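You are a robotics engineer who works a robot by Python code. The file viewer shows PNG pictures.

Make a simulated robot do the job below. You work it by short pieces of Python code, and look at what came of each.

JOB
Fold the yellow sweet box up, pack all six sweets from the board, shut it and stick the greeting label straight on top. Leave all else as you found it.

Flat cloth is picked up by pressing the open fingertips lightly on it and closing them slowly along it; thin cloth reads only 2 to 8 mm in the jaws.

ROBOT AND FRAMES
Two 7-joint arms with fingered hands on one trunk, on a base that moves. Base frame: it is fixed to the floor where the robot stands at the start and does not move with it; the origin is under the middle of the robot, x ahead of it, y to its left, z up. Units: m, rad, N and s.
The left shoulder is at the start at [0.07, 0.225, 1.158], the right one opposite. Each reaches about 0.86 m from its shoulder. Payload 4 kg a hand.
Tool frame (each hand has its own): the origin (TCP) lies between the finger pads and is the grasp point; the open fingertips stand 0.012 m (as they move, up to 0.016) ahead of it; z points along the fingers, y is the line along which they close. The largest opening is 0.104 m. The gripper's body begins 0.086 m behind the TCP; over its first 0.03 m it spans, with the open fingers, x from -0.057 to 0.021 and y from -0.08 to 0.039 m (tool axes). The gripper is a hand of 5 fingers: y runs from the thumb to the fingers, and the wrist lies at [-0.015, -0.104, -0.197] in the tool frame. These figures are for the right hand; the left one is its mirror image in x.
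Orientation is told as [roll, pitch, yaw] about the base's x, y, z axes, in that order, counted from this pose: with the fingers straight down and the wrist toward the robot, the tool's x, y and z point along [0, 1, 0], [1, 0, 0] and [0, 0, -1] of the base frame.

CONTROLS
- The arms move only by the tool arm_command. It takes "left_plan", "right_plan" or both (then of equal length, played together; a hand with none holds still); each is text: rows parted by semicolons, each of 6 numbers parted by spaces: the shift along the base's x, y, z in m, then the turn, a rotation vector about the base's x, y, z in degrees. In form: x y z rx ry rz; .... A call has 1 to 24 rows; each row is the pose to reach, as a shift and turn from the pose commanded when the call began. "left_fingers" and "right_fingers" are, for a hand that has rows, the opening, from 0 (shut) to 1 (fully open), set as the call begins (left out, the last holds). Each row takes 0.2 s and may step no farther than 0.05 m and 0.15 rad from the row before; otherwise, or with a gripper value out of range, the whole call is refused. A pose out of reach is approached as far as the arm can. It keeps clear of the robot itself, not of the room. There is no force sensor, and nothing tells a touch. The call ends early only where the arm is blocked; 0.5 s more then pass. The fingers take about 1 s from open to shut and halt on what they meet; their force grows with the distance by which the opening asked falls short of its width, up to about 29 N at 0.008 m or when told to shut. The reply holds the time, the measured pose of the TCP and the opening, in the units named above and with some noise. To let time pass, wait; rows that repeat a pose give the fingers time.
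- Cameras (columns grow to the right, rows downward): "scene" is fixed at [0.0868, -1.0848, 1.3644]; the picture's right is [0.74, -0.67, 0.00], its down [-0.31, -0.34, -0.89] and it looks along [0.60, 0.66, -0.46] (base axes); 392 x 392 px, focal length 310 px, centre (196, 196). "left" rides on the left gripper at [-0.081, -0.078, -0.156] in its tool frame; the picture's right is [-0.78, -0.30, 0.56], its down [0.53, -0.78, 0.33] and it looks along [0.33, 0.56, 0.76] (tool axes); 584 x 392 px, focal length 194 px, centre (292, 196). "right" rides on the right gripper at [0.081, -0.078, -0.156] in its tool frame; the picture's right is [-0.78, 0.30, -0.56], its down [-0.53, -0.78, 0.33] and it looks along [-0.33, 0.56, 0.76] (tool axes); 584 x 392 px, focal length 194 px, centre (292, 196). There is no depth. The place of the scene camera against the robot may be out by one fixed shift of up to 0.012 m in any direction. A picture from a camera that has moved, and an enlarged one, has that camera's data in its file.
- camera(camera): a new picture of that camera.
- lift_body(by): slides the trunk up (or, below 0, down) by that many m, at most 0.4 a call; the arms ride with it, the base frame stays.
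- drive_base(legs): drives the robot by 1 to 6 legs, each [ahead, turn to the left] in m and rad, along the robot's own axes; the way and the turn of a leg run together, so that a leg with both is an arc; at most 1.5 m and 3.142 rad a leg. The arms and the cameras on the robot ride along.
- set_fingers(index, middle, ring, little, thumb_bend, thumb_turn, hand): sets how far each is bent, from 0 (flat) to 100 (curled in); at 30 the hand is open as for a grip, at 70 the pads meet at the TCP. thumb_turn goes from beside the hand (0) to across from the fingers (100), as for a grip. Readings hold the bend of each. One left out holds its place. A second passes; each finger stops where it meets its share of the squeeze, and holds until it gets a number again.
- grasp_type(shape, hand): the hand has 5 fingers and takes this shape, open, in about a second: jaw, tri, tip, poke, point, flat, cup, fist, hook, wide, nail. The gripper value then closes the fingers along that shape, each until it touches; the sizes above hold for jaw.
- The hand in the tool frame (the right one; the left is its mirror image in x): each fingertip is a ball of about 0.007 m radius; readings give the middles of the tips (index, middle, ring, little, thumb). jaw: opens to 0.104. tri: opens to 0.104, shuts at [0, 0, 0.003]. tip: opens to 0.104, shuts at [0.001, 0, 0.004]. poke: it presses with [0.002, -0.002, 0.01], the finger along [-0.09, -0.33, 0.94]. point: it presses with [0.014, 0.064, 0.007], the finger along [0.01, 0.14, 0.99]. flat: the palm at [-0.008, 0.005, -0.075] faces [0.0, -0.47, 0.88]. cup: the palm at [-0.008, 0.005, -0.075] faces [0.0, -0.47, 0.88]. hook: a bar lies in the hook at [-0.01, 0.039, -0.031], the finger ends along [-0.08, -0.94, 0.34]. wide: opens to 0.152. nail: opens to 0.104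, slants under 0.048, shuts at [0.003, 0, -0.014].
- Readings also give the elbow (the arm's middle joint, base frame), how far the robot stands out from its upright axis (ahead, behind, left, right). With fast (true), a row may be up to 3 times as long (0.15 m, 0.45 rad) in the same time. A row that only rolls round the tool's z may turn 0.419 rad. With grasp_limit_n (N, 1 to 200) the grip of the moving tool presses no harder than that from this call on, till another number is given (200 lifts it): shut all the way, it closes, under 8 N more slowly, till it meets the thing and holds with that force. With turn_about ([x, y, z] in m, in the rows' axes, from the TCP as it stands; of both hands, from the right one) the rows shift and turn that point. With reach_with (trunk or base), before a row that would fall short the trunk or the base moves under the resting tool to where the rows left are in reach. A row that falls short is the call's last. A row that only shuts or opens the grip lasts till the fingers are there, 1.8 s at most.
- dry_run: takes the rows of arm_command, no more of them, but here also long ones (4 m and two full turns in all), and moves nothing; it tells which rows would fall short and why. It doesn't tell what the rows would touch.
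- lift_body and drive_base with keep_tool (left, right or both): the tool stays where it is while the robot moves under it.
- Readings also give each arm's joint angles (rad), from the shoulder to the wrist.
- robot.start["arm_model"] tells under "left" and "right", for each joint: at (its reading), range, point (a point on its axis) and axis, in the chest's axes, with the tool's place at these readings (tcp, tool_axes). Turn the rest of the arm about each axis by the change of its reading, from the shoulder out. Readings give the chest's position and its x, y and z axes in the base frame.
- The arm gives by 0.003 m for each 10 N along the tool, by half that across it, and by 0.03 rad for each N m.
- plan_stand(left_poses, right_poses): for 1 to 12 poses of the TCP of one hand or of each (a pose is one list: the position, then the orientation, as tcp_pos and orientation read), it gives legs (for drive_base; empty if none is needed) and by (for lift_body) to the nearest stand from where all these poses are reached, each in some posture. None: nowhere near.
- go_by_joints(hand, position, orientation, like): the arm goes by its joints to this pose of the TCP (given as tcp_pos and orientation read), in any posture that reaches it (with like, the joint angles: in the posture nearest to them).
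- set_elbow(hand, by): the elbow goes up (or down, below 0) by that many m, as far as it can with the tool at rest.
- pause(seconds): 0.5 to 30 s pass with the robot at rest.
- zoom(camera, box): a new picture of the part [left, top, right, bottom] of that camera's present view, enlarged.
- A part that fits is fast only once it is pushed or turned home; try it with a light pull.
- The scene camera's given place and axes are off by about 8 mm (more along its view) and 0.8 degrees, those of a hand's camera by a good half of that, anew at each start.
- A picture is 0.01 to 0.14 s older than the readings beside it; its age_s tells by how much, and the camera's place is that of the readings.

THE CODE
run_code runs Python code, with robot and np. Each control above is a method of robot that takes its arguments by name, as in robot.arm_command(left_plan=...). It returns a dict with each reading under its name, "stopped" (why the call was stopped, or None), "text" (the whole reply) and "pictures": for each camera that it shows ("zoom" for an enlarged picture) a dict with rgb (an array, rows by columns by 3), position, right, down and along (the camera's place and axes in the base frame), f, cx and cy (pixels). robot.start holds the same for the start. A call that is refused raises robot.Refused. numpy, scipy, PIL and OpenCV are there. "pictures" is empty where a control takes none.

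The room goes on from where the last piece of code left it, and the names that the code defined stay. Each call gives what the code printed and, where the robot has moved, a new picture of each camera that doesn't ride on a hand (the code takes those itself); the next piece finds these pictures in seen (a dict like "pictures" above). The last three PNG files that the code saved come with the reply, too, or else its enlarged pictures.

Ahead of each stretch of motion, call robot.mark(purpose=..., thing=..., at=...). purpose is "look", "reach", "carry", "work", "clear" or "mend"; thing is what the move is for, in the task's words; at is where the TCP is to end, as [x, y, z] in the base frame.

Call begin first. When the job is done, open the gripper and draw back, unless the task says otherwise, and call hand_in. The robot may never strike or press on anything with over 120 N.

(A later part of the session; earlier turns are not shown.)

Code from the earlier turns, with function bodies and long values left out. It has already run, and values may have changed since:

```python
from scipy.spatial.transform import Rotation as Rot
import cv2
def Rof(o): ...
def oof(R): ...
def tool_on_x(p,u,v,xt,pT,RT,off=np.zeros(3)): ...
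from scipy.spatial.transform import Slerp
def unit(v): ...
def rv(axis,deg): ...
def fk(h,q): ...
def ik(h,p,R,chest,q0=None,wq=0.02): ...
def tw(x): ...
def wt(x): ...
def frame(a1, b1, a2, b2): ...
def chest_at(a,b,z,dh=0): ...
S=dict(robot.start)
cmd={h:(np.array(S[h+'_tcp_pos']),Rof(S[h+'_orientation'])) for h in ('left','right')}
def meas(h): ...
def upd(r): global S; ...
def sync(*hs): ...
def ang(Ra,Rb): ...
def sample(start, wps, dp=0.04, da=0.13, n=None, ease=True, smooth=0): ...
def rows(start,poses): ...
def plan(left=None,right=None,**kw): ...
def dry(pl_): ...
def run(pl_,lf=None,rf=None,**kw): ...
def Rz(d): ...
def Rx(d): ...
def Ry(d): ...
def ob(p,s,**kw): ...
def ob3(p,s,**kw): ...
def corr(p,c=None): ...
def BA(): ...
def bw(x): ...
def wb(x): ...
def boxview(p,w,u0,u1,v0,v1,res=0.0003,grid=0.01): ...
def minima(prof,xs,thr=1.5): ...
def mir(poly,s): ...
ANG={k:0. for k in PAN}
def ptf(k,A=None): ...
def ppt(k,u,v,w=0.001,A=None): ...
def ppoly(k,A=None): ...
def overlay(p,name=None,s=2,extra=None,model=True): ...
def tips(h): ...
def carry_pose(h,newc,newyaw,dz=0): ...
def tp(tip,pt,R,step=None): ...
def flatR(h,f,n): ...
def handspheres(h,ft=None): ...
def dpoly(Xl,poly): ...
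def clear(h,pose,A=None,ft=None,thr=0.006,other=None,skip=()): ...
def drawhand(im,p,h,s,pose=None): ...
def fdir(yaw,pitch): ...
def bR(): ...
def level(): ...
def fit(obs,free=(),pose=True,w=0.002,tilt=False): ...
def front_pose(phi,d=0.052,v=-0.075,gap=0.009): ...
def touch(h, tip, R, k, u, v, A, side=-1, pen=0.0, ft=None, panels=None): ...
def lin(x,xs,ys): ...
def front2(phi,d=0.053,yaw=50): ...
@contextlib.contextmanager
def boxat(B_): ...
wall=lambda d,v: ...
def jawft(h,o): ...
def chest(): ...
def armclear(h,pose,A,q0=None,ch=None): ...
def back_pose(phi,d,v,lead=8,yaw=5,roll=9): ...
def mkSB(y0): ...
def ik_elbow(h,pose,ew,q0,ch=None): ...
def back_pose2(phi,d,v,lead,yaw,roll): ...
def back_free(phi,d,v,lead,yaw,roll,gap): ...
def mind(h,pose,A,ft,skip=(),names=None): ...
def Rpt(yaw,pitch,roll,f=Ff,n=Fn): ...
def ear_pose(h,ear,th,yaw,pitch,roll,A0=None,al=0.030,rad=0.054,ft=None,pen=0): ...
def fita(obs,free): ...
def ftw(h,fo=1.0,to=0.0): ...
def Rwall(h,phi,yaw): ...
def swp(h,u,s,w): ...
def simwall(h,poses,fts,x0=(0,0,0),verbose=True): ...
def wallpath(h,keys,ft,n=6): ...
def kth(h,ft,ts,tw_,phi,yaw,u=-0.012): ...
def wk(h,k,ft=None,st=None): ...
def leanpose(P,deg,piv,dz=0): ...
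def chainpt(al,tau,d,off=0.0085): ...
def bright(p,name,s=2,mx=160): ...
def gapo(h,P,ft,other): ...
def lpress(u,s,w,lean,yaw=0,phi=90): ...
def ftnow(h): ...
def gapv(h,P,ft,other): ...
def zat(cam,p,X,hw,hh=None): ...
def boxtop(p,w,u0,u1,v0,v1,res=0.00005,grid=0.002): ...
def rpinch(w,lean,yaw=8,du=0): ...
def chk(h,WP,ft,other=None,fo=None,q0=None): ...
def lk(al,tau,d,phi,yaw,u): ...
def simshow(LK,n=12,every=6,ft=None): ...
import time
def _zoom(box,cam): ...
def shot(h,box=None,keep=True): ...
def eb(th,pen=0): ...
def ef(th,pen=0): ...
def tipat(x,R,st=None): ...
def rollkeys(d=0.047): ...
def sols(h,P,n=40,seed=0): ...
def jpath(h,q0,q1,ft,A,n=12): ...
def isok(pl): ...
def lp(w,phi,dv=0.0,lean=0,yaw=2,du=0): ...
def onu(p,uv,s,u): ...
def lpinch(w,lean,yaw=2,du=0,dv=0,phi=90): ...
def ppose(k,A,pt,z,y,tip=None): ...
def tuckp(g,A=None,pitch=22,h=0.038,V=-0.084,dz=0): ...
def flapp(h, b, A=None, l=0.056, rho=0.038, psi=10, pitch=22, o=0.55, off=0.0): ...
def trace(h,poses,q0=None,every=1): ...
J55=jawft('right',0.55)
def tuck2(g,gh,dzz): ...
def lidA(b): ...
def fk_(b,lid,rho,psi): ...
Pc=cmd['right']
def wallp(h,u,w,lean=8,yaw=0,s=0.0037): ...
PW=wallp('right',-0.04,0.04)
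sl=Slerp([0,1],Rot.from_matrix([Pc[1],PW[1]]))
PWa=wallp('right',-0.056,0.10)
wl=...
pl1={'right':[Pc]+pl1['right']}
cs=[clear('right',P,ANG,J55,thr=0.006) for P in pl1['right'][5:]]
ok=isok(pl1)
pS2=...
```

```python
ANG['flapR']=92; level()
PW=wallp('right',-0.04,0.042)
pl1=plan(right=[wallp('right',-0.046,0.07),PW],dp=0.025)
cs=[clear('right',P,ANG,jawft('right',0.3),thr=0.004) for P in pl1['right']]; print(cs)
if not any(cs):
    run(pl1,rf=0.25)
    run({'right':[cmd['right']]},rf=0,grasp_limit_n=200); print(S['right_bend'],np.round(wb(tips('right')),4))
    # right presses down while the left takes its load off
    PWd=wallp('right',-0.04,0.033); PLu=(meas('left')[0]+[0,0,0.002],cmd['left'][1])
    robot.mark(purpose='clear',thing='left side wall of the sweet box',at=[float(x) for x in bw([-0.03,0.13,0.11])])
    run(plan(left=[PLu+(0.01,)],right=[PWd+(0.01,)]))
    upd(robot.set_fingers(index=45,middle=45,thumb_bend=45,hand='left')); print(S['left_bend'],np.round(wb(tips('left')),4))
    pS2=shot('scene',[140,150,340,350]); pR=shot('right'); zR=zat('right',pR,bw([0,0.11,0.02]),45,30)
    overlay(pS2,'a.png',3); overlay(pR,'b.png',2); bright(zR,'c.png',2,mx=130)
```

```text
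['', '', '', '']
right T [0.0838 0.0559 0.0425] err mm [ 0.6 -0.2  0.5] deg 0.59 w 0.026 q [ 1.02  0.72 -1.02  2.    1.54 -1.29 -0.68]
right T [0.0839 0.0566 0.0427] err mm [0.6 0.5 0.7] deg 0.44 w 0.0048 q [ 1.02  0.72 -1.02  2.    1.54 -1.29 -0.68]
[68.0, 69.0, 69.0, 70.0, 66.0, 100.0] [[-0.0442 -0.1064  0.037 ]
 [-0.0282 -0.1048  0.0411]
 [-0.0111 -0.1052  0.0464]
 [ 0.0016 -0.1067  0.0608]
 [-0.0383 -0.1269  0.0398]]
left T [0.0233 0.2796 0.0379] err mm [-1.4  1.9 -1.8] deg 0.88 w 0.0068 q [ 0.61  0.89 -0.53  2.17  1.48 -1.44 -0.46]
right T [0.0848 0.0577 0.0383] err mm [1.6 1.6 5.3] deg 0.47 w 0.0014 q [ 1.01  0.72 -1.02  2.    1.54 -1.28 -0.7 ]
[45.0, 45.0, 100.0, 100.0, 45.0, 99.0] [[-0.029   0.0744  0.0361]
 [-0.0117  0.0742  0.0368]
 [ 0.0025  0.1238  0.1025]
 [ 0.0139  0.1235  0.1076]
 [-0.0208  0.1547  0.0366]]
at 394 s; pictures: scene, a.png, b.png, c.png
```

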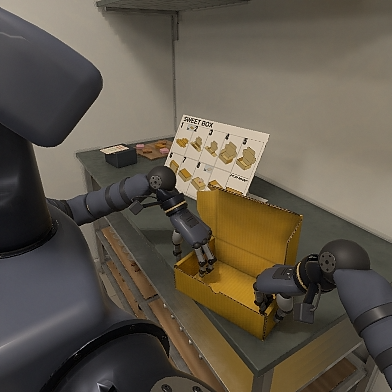

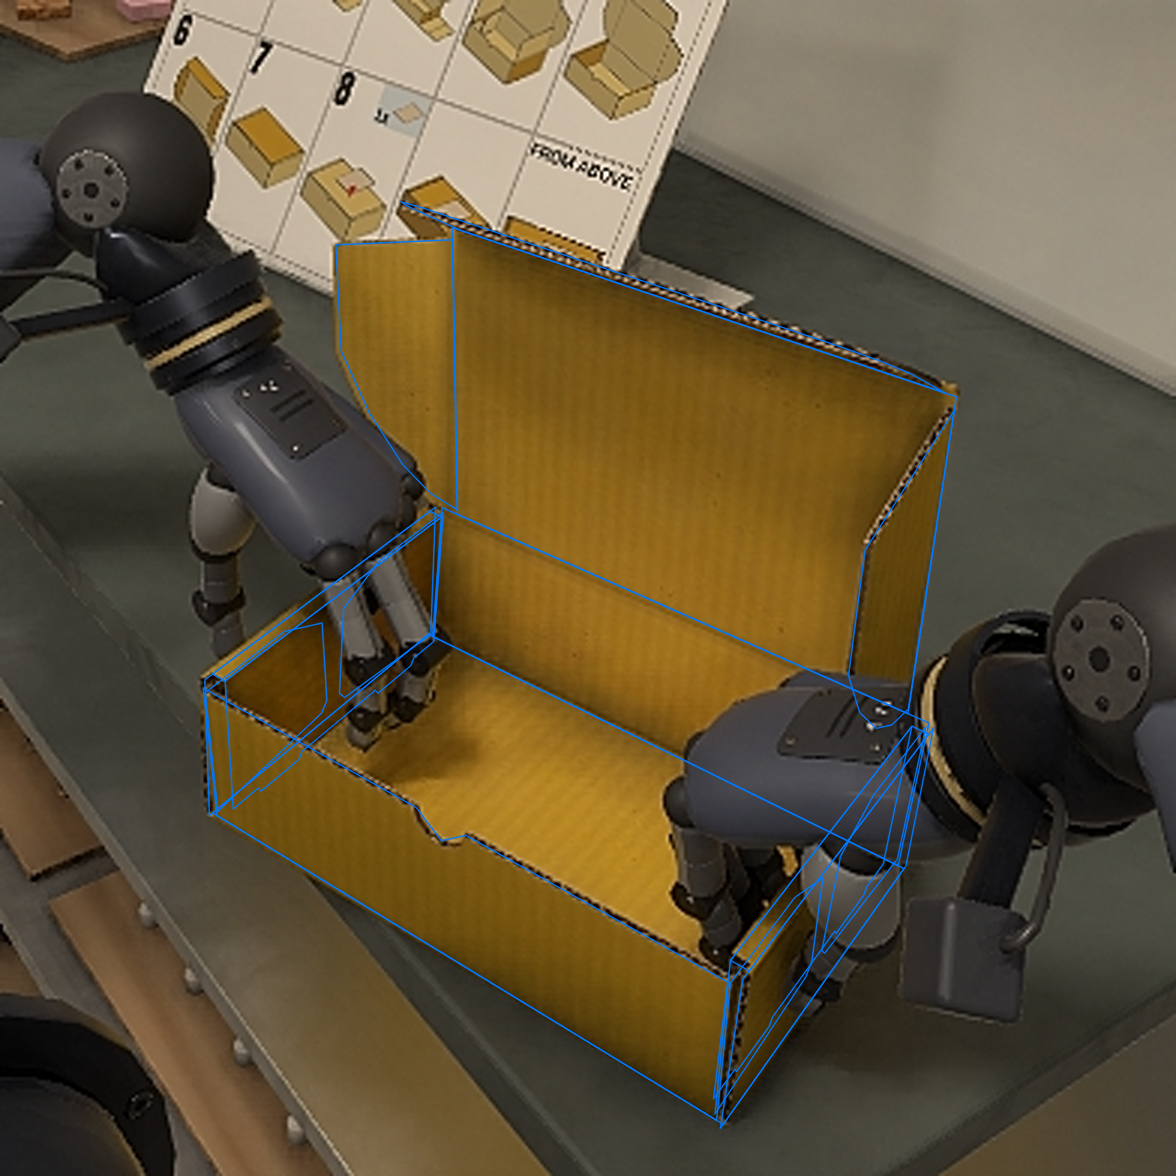

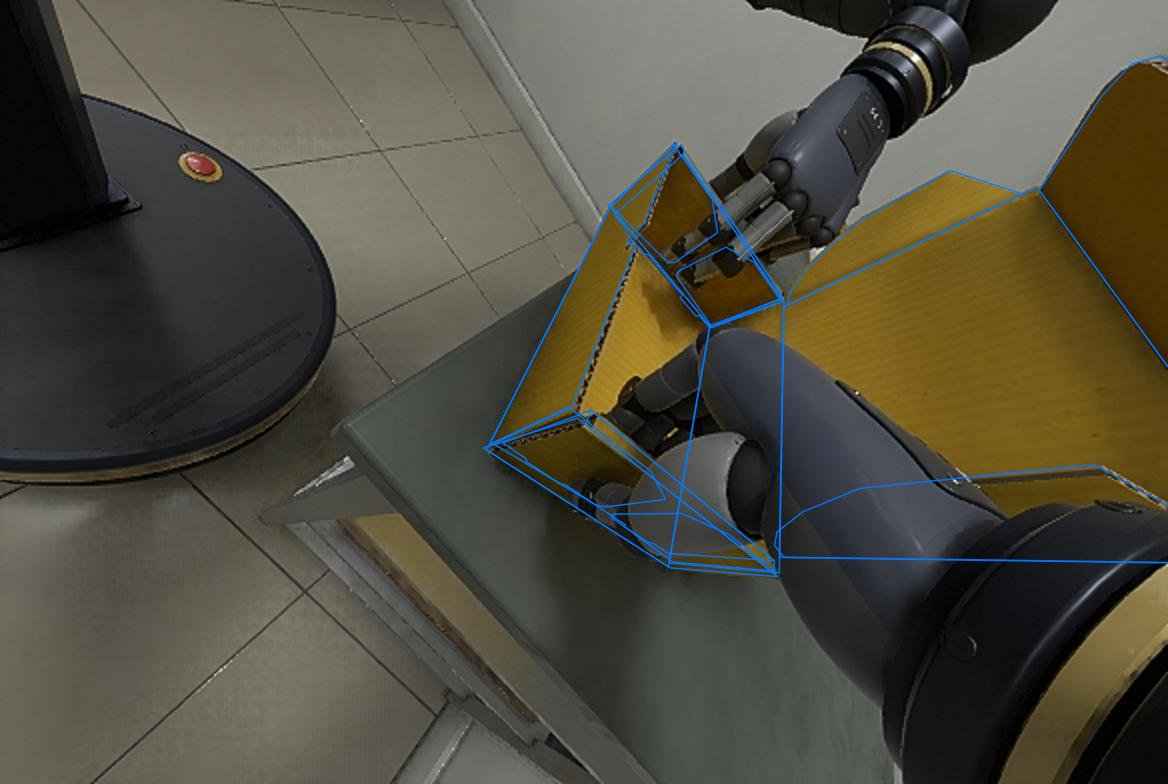

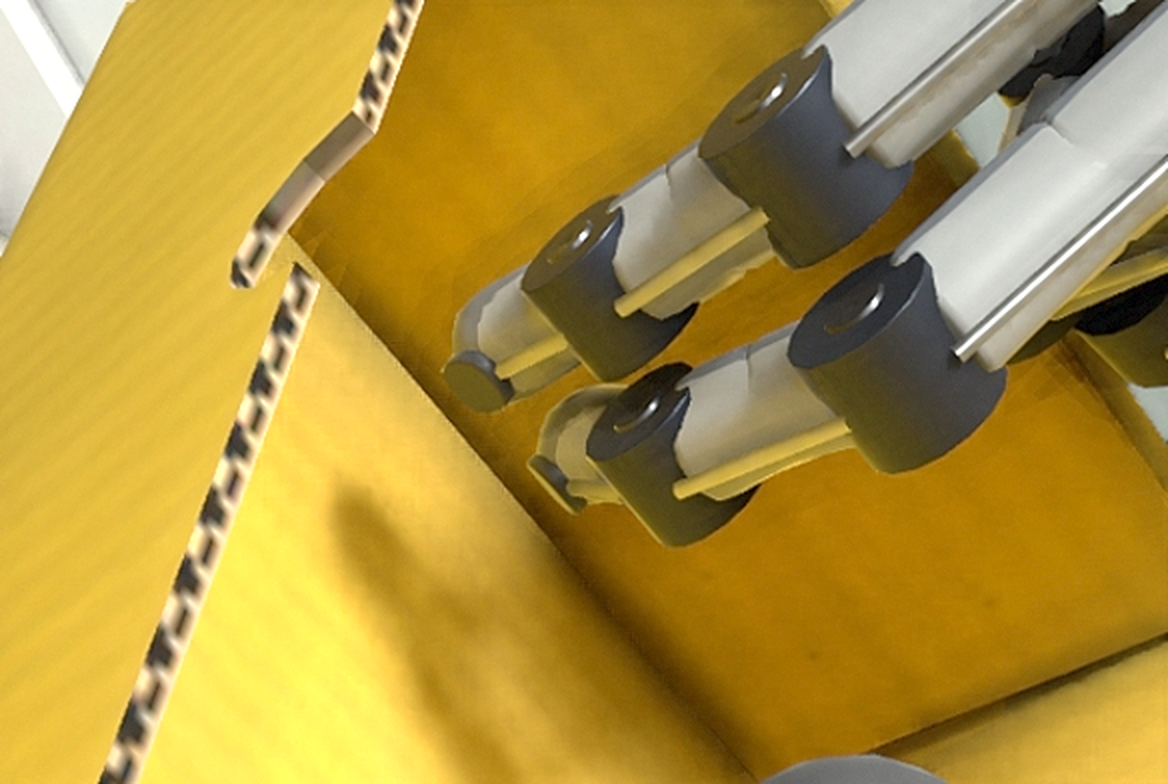

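```python
J55L=jawft('left',0.55); Pc=cmd['left']; c0=wb(Pc[0]); print(c0)
W1=[(bw([-0.04,c0[1]+0.004,0.105]),Pc[1])]
F0,A=flapp('left',1,l=0.061,off=0.010)
sl=Slerp([0,1],Rot.from_matrix([Pc[1],F0[1]]))
W2=[(bw([-0.03,0.19,0.13]),sl(0.25).as_matrix()),(bw([0.04,0.225,0.145]),sl(0.65).as_matrix()),(bw([0.115,0.205,0.146]),F0[1]),(F0[0]+bR()@[0.004,0.02,0.005],F0[1],0.03),F0+(0.025,)]
pa=plan(left=W1,right=[wallp('right',-0.04,0.024)]); pb={'left':sample(W1[0],W2,da=0.145)}
FLn=np.array(S['left_fingertips'])
print([clear('left',P,ANG,FLn,thr=0.006) for P in pa['left']]); print(clear('left',W1[0],ANG,jawft('left',1),thr=0.006))
cs=[clear('left',P,ANG,jawft('left',max(0.55,1-0.15*i)),thr=0.006) for i,P in enumerate(pb['left'])]; print(cs)
ok=isok({'left':pa['left']+pb['left']}); print(ok)
q=trace('left',pa['left']+pb['left']+[flapp('left',b,l=0.06)[0] for b in (30,60,90,120,140)],every=4)
print(np.round([wt(F0[0]+F0[1]@f) for f in J55L],3))
```

```text
[-0.0219  0.1142  0.0397]
['', '']

['', '', '', '', '', '', '', '', '', '', '', '', '', '', '', '']
(True, 'every row is in reach')
0 [ 0.68  0.89 -0.51  2.2   1.55 -1.49 -0.39] 0.0 0.0 elbow [ 0.31 -0.3   0.94]
4 [ 0.45  1.11 -0.15  2.16  1.87 -1.4  -0.31] 0.0 0.0 elbow [ 0.24 -0.25  0.97]
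8 [ 0.18  1.1   0.12  1.95  2.01 -1.27 -0.16] 0.0 0.0 elbow [ 0.2  -0.25  0.96]
12 [ 0.13  1.04  0.12  1.85  2.   -1.03  0.18] 0.0 0.0 elbow [ 0.2  -0.26  0.94]
16 [ 0.31  0.94 -0.14  1.85  1.77 -0.8   0.55] 0.0 0.0 elbow [ 0.24 -0.28  0.92]
20 [ 0.17  0.98 -0.14  2.09  1.58 -0.66  0.76] 0.0 0.0 elbow [ 0.21 -0.27  0.92]
22 [ 0.28  0.9  -0.25  2.09  1.42 -0.69  0.88] 0.0 0.0 elbow [ 0.23 -0.29  0.9 ]
[[0.193 0.353 0.146]
 [0.194 0.36  0.13 ]
 [0.194 0.371 0.116]
 [0.193 0.387 0.108]
 [0.122 0.345 0.134]]
at 394 s; pictures: scene
```

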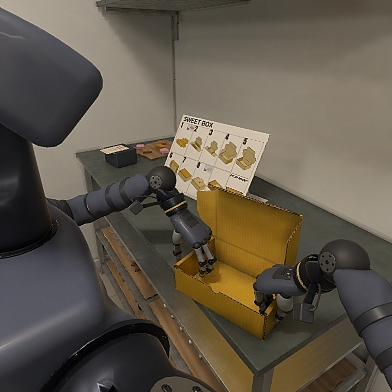

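```python
robot.mark(purpose='reach',thing='left flap of the lid',at=[float(x) for x in F0[0]])
run(pa)
upd(robot.grasp_type(shape='jaw',hand='left'))
run(pb,lf=0.55); print(S['left_bend'],S['left_fingertips'],np.round(wb(tips('right')),4))
pS2=shot('scene',[120,140,320,340]); pR=shot('right'); pL=shot('left')
overlay(pS2,'a.png',3); overlay(pR,'b.png',2); overlay(pL,'c.png',2)
```

```text
left T [0.0067 0.2756 0.1046] err mm [ 0.3  0.  -0.4] deg 0.49 w 0.0649 q [ 0.75  0.9  -0.48  2.23  1.61 -1.54 -0.32]
right T [0.0869 0.0573 0.0375] err mm [ 3.7  1.2 13.5] deg 1.06 w 0.0021 q [ 1.01  0.72 -1.02  2.    1.53 -1.27 -0.71]
left T [0.1579 0.3531 0.1387] err mm [ 0.4 -0.5  0.1] deg 0.35 w 0.0566 q [ 0.36  1.02 -0.26  1.86  1.8  -0.69  0.55]
[48.0, 48.0, 48.0, 48.0, 48.0, 100.0] [[-0.0062, 0.0345, 0.0034], [0.0115, 0.0359, 0.0039], [0.0278, 0.036, -0.0005], [0.042, 0.0383, -0.0123], [0.0007, -0.0366, 0.0026]] [[-0.0407 -0.1082  0.0338]
 [-0.0251 -0.1077  0.0364]
 [-0.008  -0.1077  0.0419]
 [ 0.0049 -0.1079  0.0556]
 [-0.0348 -0.125   0.0344]]
at 401 s; pictures: scene, a.png, b.png, c.png
```

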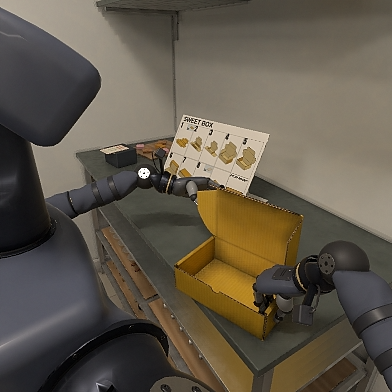

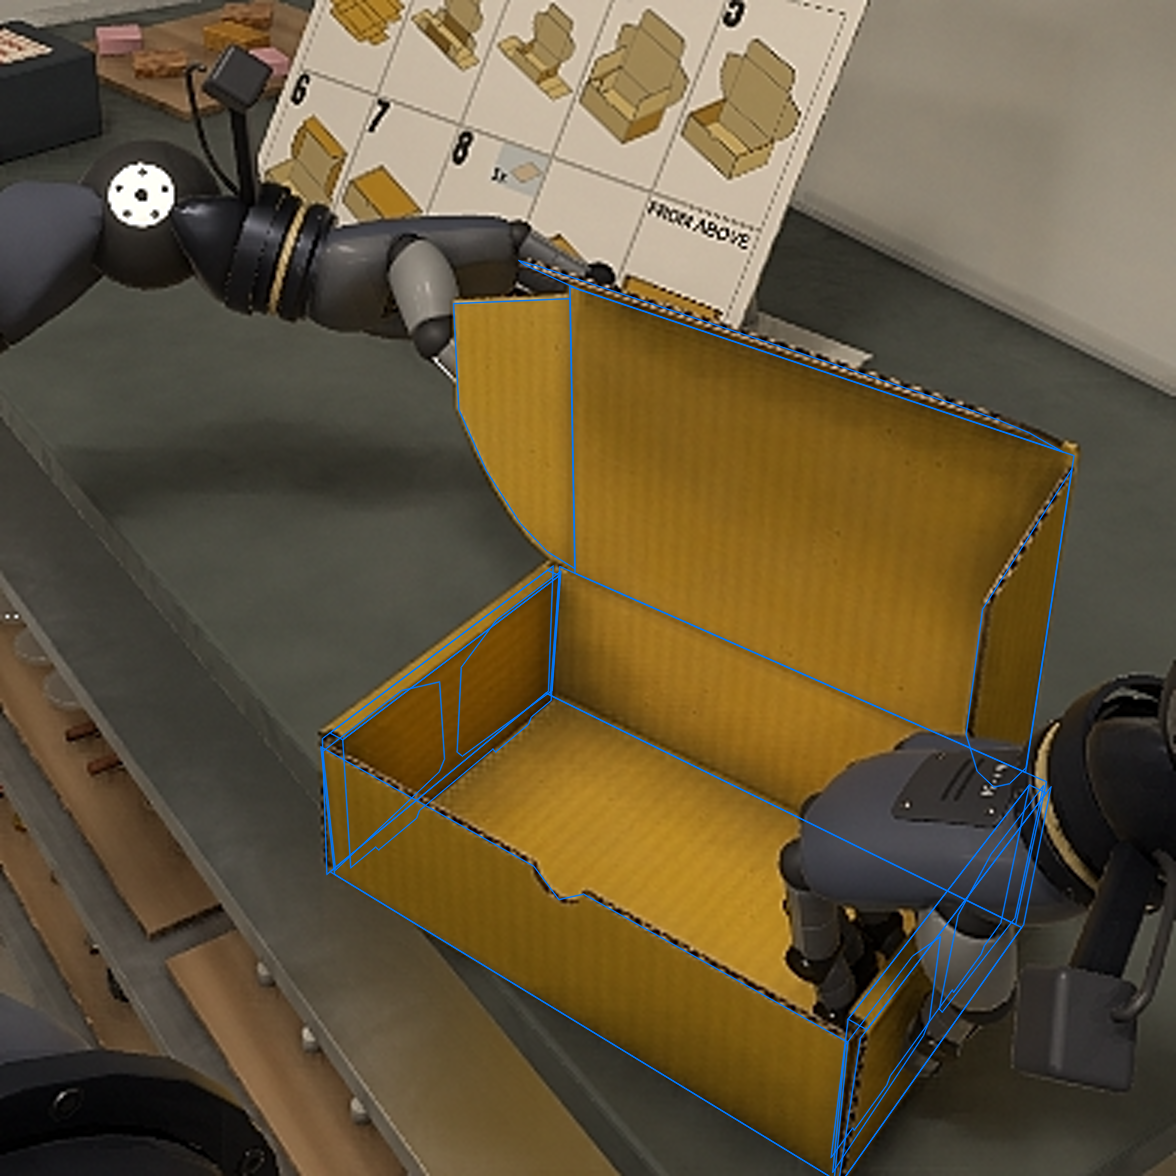

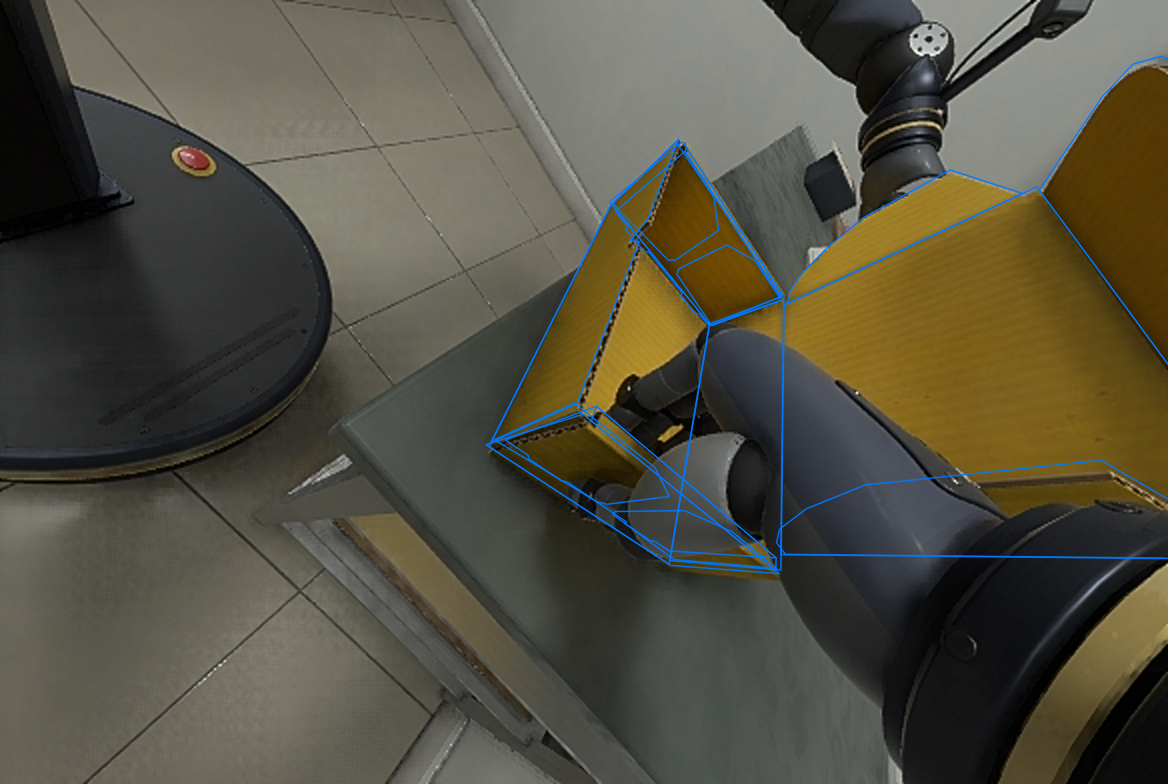

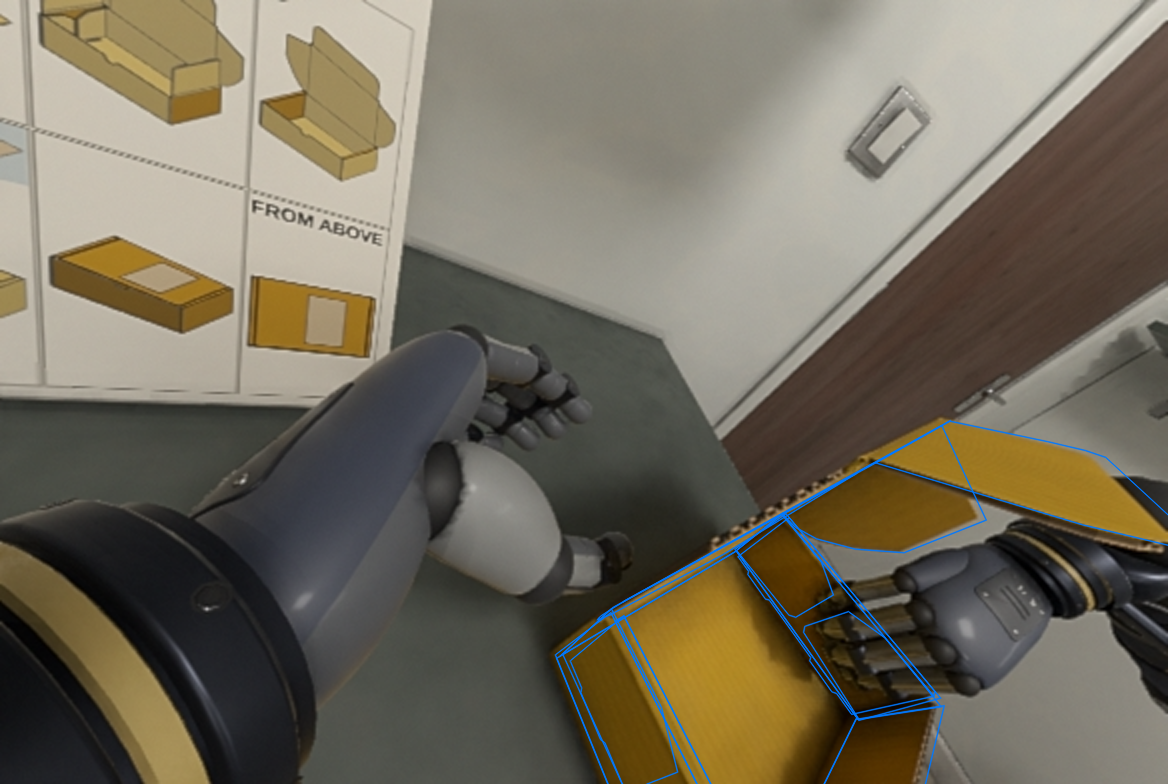

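```python
zc=shot('left',[110,115,206,179]); bright(zc,'c.png',2,mx=200); ZC=zc
def fl_(b,lid,rho,psi,l=0.061,back=87): return flapp('left',b,{**ANG,'back':back,'lid':lid},rho=rho,psi=psi,l=l)[0]+(0.014,)
wl=[fl_(2,8,0.040,12),fl_(22,14,0.039,12),fl_(45,21,0.037,11),fl_(60,20,0.037,10)]
pl1=plan(left=wl); ok=isok(pl1); print(ok,len(pl1['left']))
if ok[0]:
    robot.mark(purpose='work',thing='crease the left flap of the lid',at=[float(x) for x in flapp('left',140)[0][0]])
    run(pl1); ANG.update(back=87,lid=20,flapL=60)
    pS2=shot('scene',[120,140,320,340]); pR=shot('right'); pL=shot('left')
    overlay(pS2,'a.png',3); overlay(pL,'b.png',2)
```

```text
(True, 'every row is in reach') 6
left T [0.1069 0.3237 0.1341] err mm [0.5 1.3 0.2] deg 0.38 w 0.0575 q [ 0.04  1.04 -0.08  2.1   1.76 -0.48  0.4 ]
at 403 s; pictures: scene, c.png, a.png, b.png
```

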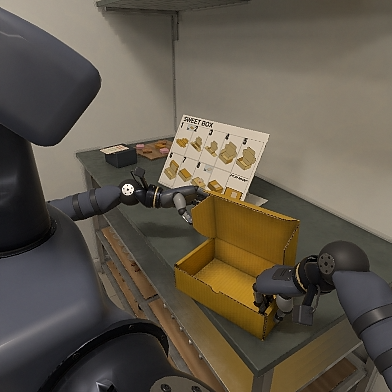

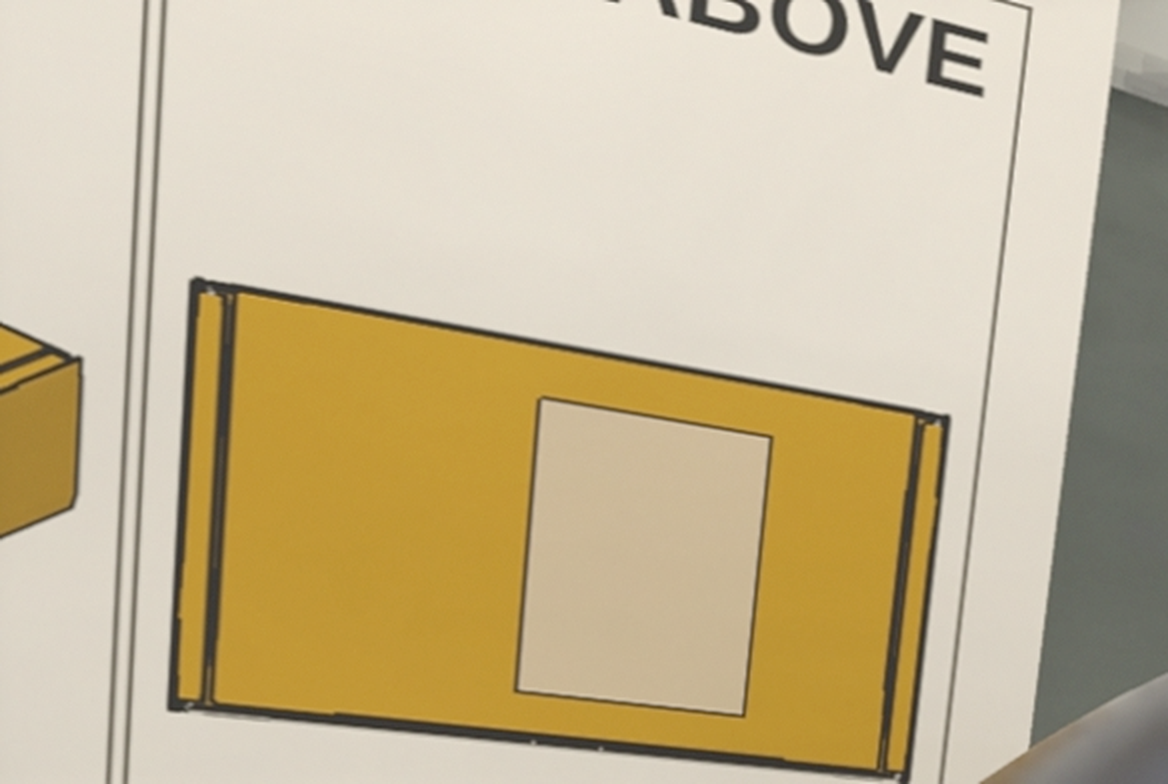

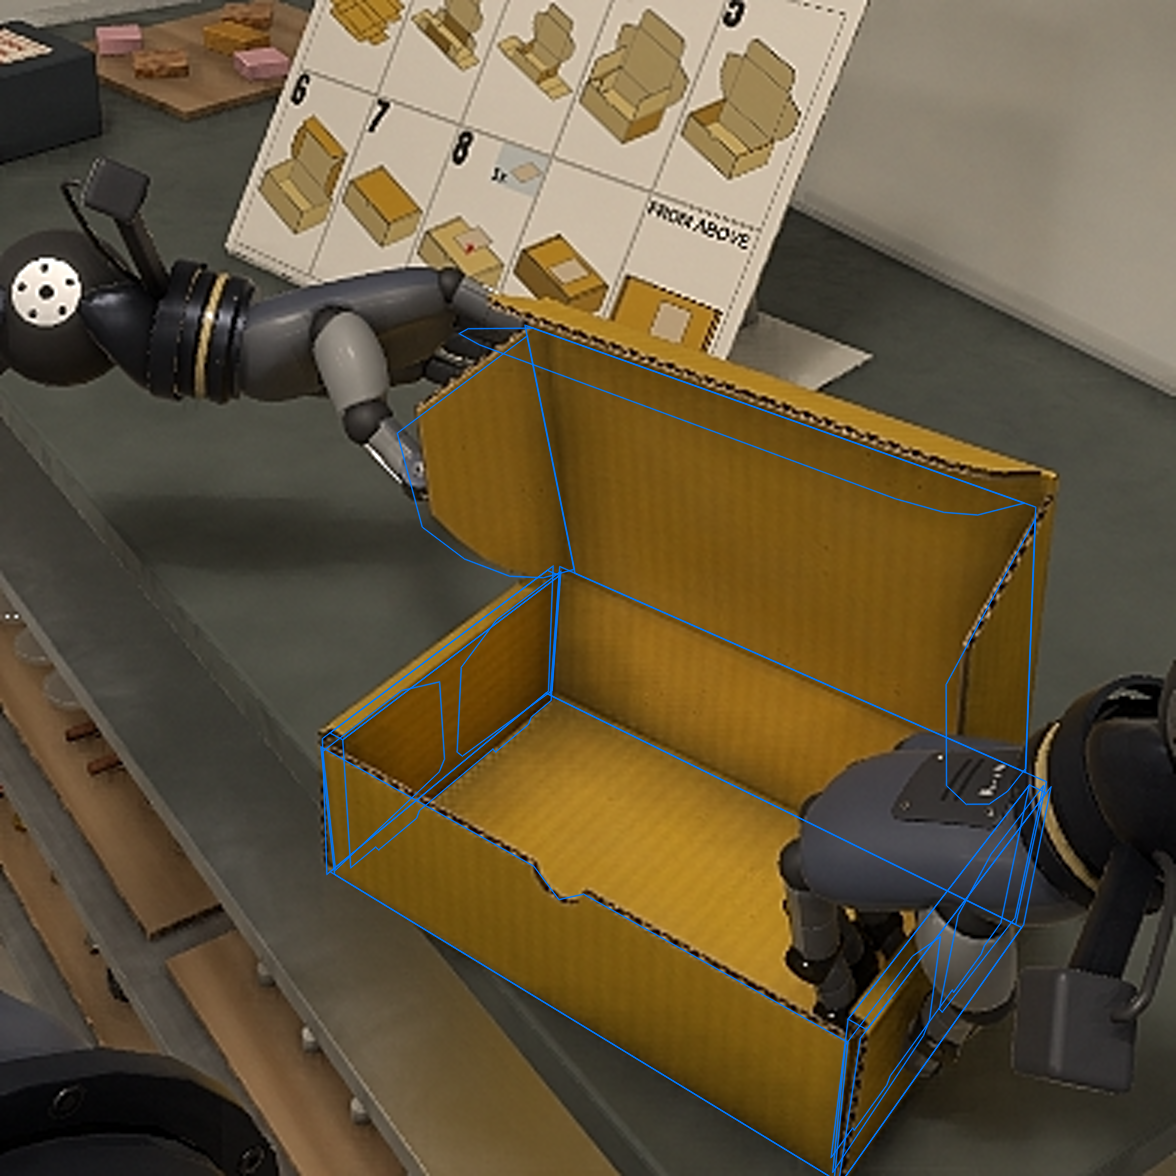

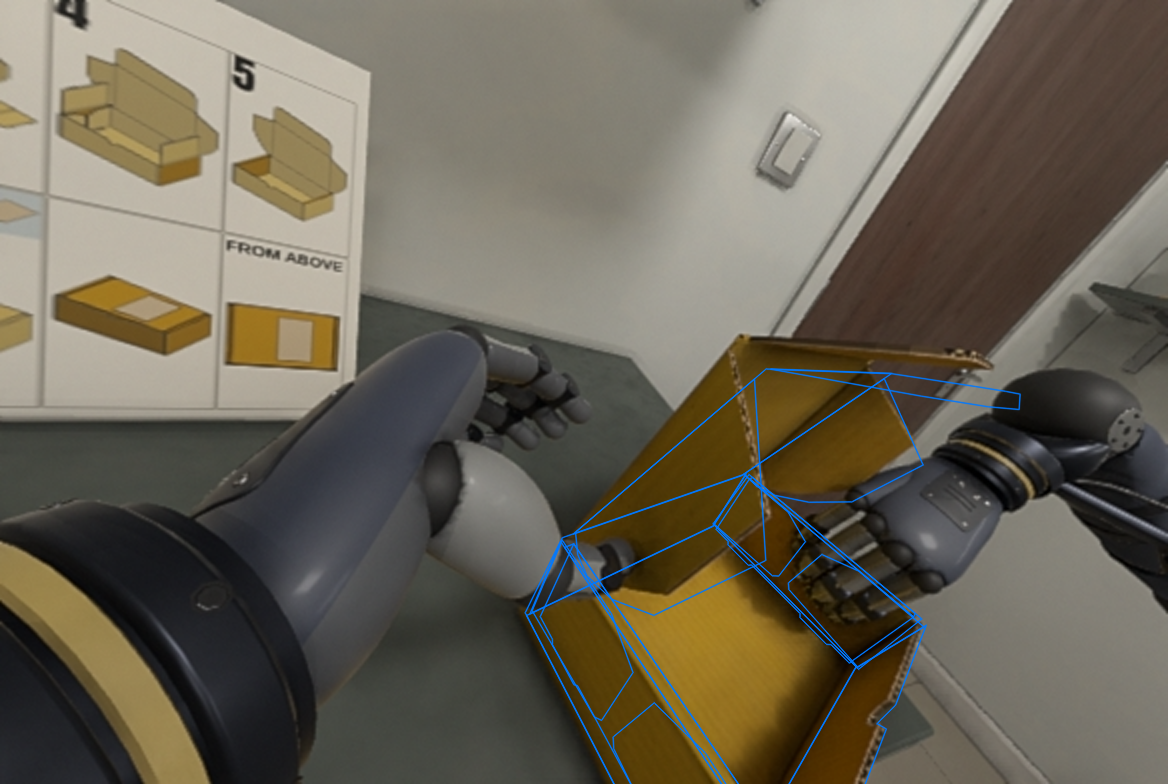

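```python
Hm=cv2.getPerspectiveTransform(np.float32([[194,282],[947,418],[906,777],[171,706]]),np.float32([[0.078,0.119],[0.078,-0.119],[-0.078,-0.119],[-0.078,0.119]]))
LBc=cv2.perspectiveTransform(np.float32([[[541,398],[772,437],[745,716],[516,691]]]),Hm)[0]; print('label on card (u,v)',np.round(LBc,4),LBc.mean(0))
fit([(pS2,3,{'flapL':(418,409),'flapL2':(431,512),'lidRf':(1056,476),'flapR':(965,647),'frontL':(321,740),'cutFL':(329,872),'frontR':(845,1038),'notch':(566,902)}),(pL,2,{'lidLf':(740,338),'flapL':(769,516),'flapL2':(667,594),'frontR':(924,626),'notch':(872,722),'flapR':(925,452)})],free=['back','lid','flapL','flapR','front'],tilt=True)
Rp,t=ptf('flapL'); print(np.round((wb(tips('left'))-t)@Rp-[0.1472,0.107,0],4)[4])
```

```text
label on card (u,v) [[ 0.0577  0.0174]
 [ 0.0578 -0.0583]
 [-0.0587 -0.0587]
 [-0.0585  0.0177]] [-0.0004 -0.0205]
box in table [ 0.0828  0.1772 -0.0003] yaw rel 18.51 tilt [-0.  -0.4  0. ] {'back': 90.0, 'lid': 9.4, 'flapL': 64.1, 'flapR': 89.1, 'front': 86.9} res mm [('flapL', 0.6), ('flapL2', 0.6), ('lidRf', 2.2), ('flapR', 0.4), ('frontL', 1.4), ('cutFL', 0.5), ('frontR', 0.8), ('notch', 3.5), ('lidLf', 1.4), ('flapL', 0.7), ('flapL2', 0.5), ('frontR', 0.5), ('notch', 0.2), ('flapR', 4.6)]
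[ 0.055   0.0412 -0.0095]
at 403 s; pictures: none, as the robot has not moved
```

```python
level()
wl=[fl_(80,9.5,0.041,9,0.056,90),fl_(100,8.5,0.041,7,0.056,89.5),fl_(120,7.5,0.041,4,0.057,89),fl_(141,7,0.040,0,0.058,88)]
pl1=plan(left=wl); ok=isok(pl1); print(ok,len(pl1['left']))
if ok[0]:
    run(pl1); ANG.update(back=88,lid=7,flapL=141)
    pS2=shot('scene',[120,140,320,340]); pR=shot('right'); pL=shot('left')
    overlay(pS2,'a.png',3); overlay(pL,'b.png',2)
```

```text
(True, 'every row is in reach') 5
left T [0.1303 0.2834 0.1325] err mm [0.3 1.5 1.2] deg 0.28 w 0.058 q [ 0.22  0.97 -0.28  2.19  1.05 -0.57  1.28]
at 405 s; pictures: scene, a.png, b.png
```

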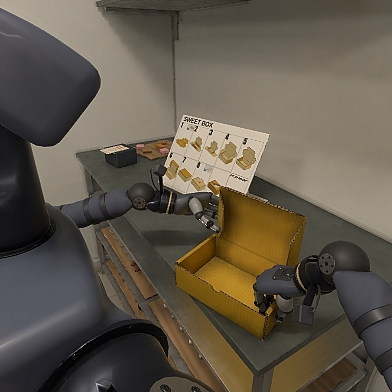

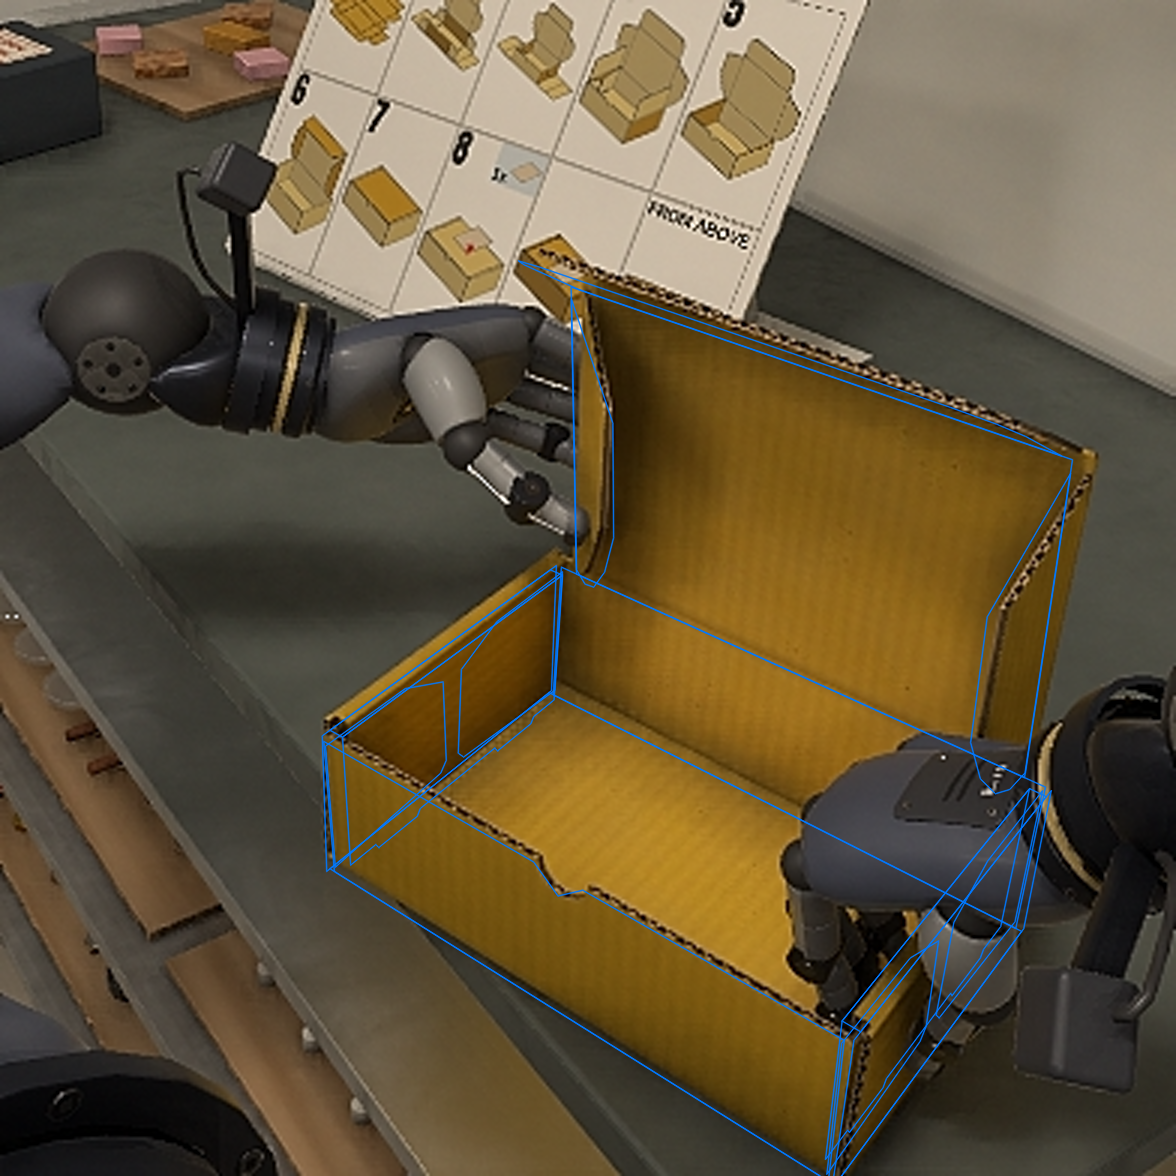

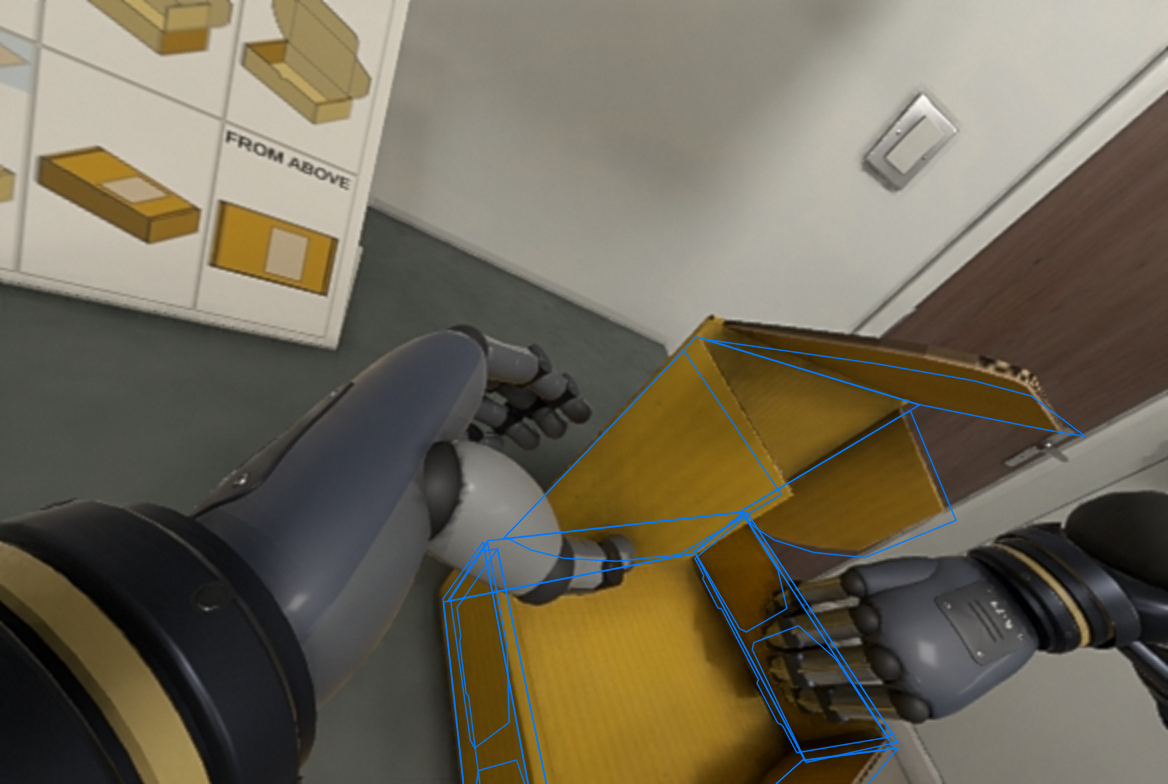

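```python
Pc=cmd['left']; P1=(Pc[0]+bR()@[0,-0.007,0.001],Pc[1])
run({'left':[P1,P1]},lf=0,grasp_limit_n=25); print(S['left_bend'],S['left_fingertips'])
time.sleep(1.0); print(ftnow('left')[1])
ANG['flapL']=168
pS2=shot('scene',[120,140,320,340]); pL=shot('left'); pR=shot('right')
overlay(pS2,'a.png',3); overlay(pL,'b.png',2); overlay(pR,'c.png',2)
```

```text
left T [0.132  0.2767 0.1332] err mm [-0.3  1.5  0.9] deg 0.21 w 0.0474 q [ 0.24  0.94 -0.29  2.2   1.02 -0.59  1.3 ]
[56.0, 56.0, 56.0, 56.0, 47.0, 100.0] [[-0.0051, 0.0253, 0.0041], [0.0103, 0.0249, 0.0044], [0.027, 0.0261, -0.0001], [0.0418, 0.0279, -0.0116], [0.0013, -0.0379, 0.0035]]
[[-0.0057  0.0056  0.0037]
 [ 0.0122  0.0064  0.0025]
 [ 0.029   0.0043  0.0005]
 [ 0.0429  0.0041 -0.0124]
 [ 0.0009 -0.032   0.0026]]
at 408 s; pictures: scene, a.png, b.png, c.png
```

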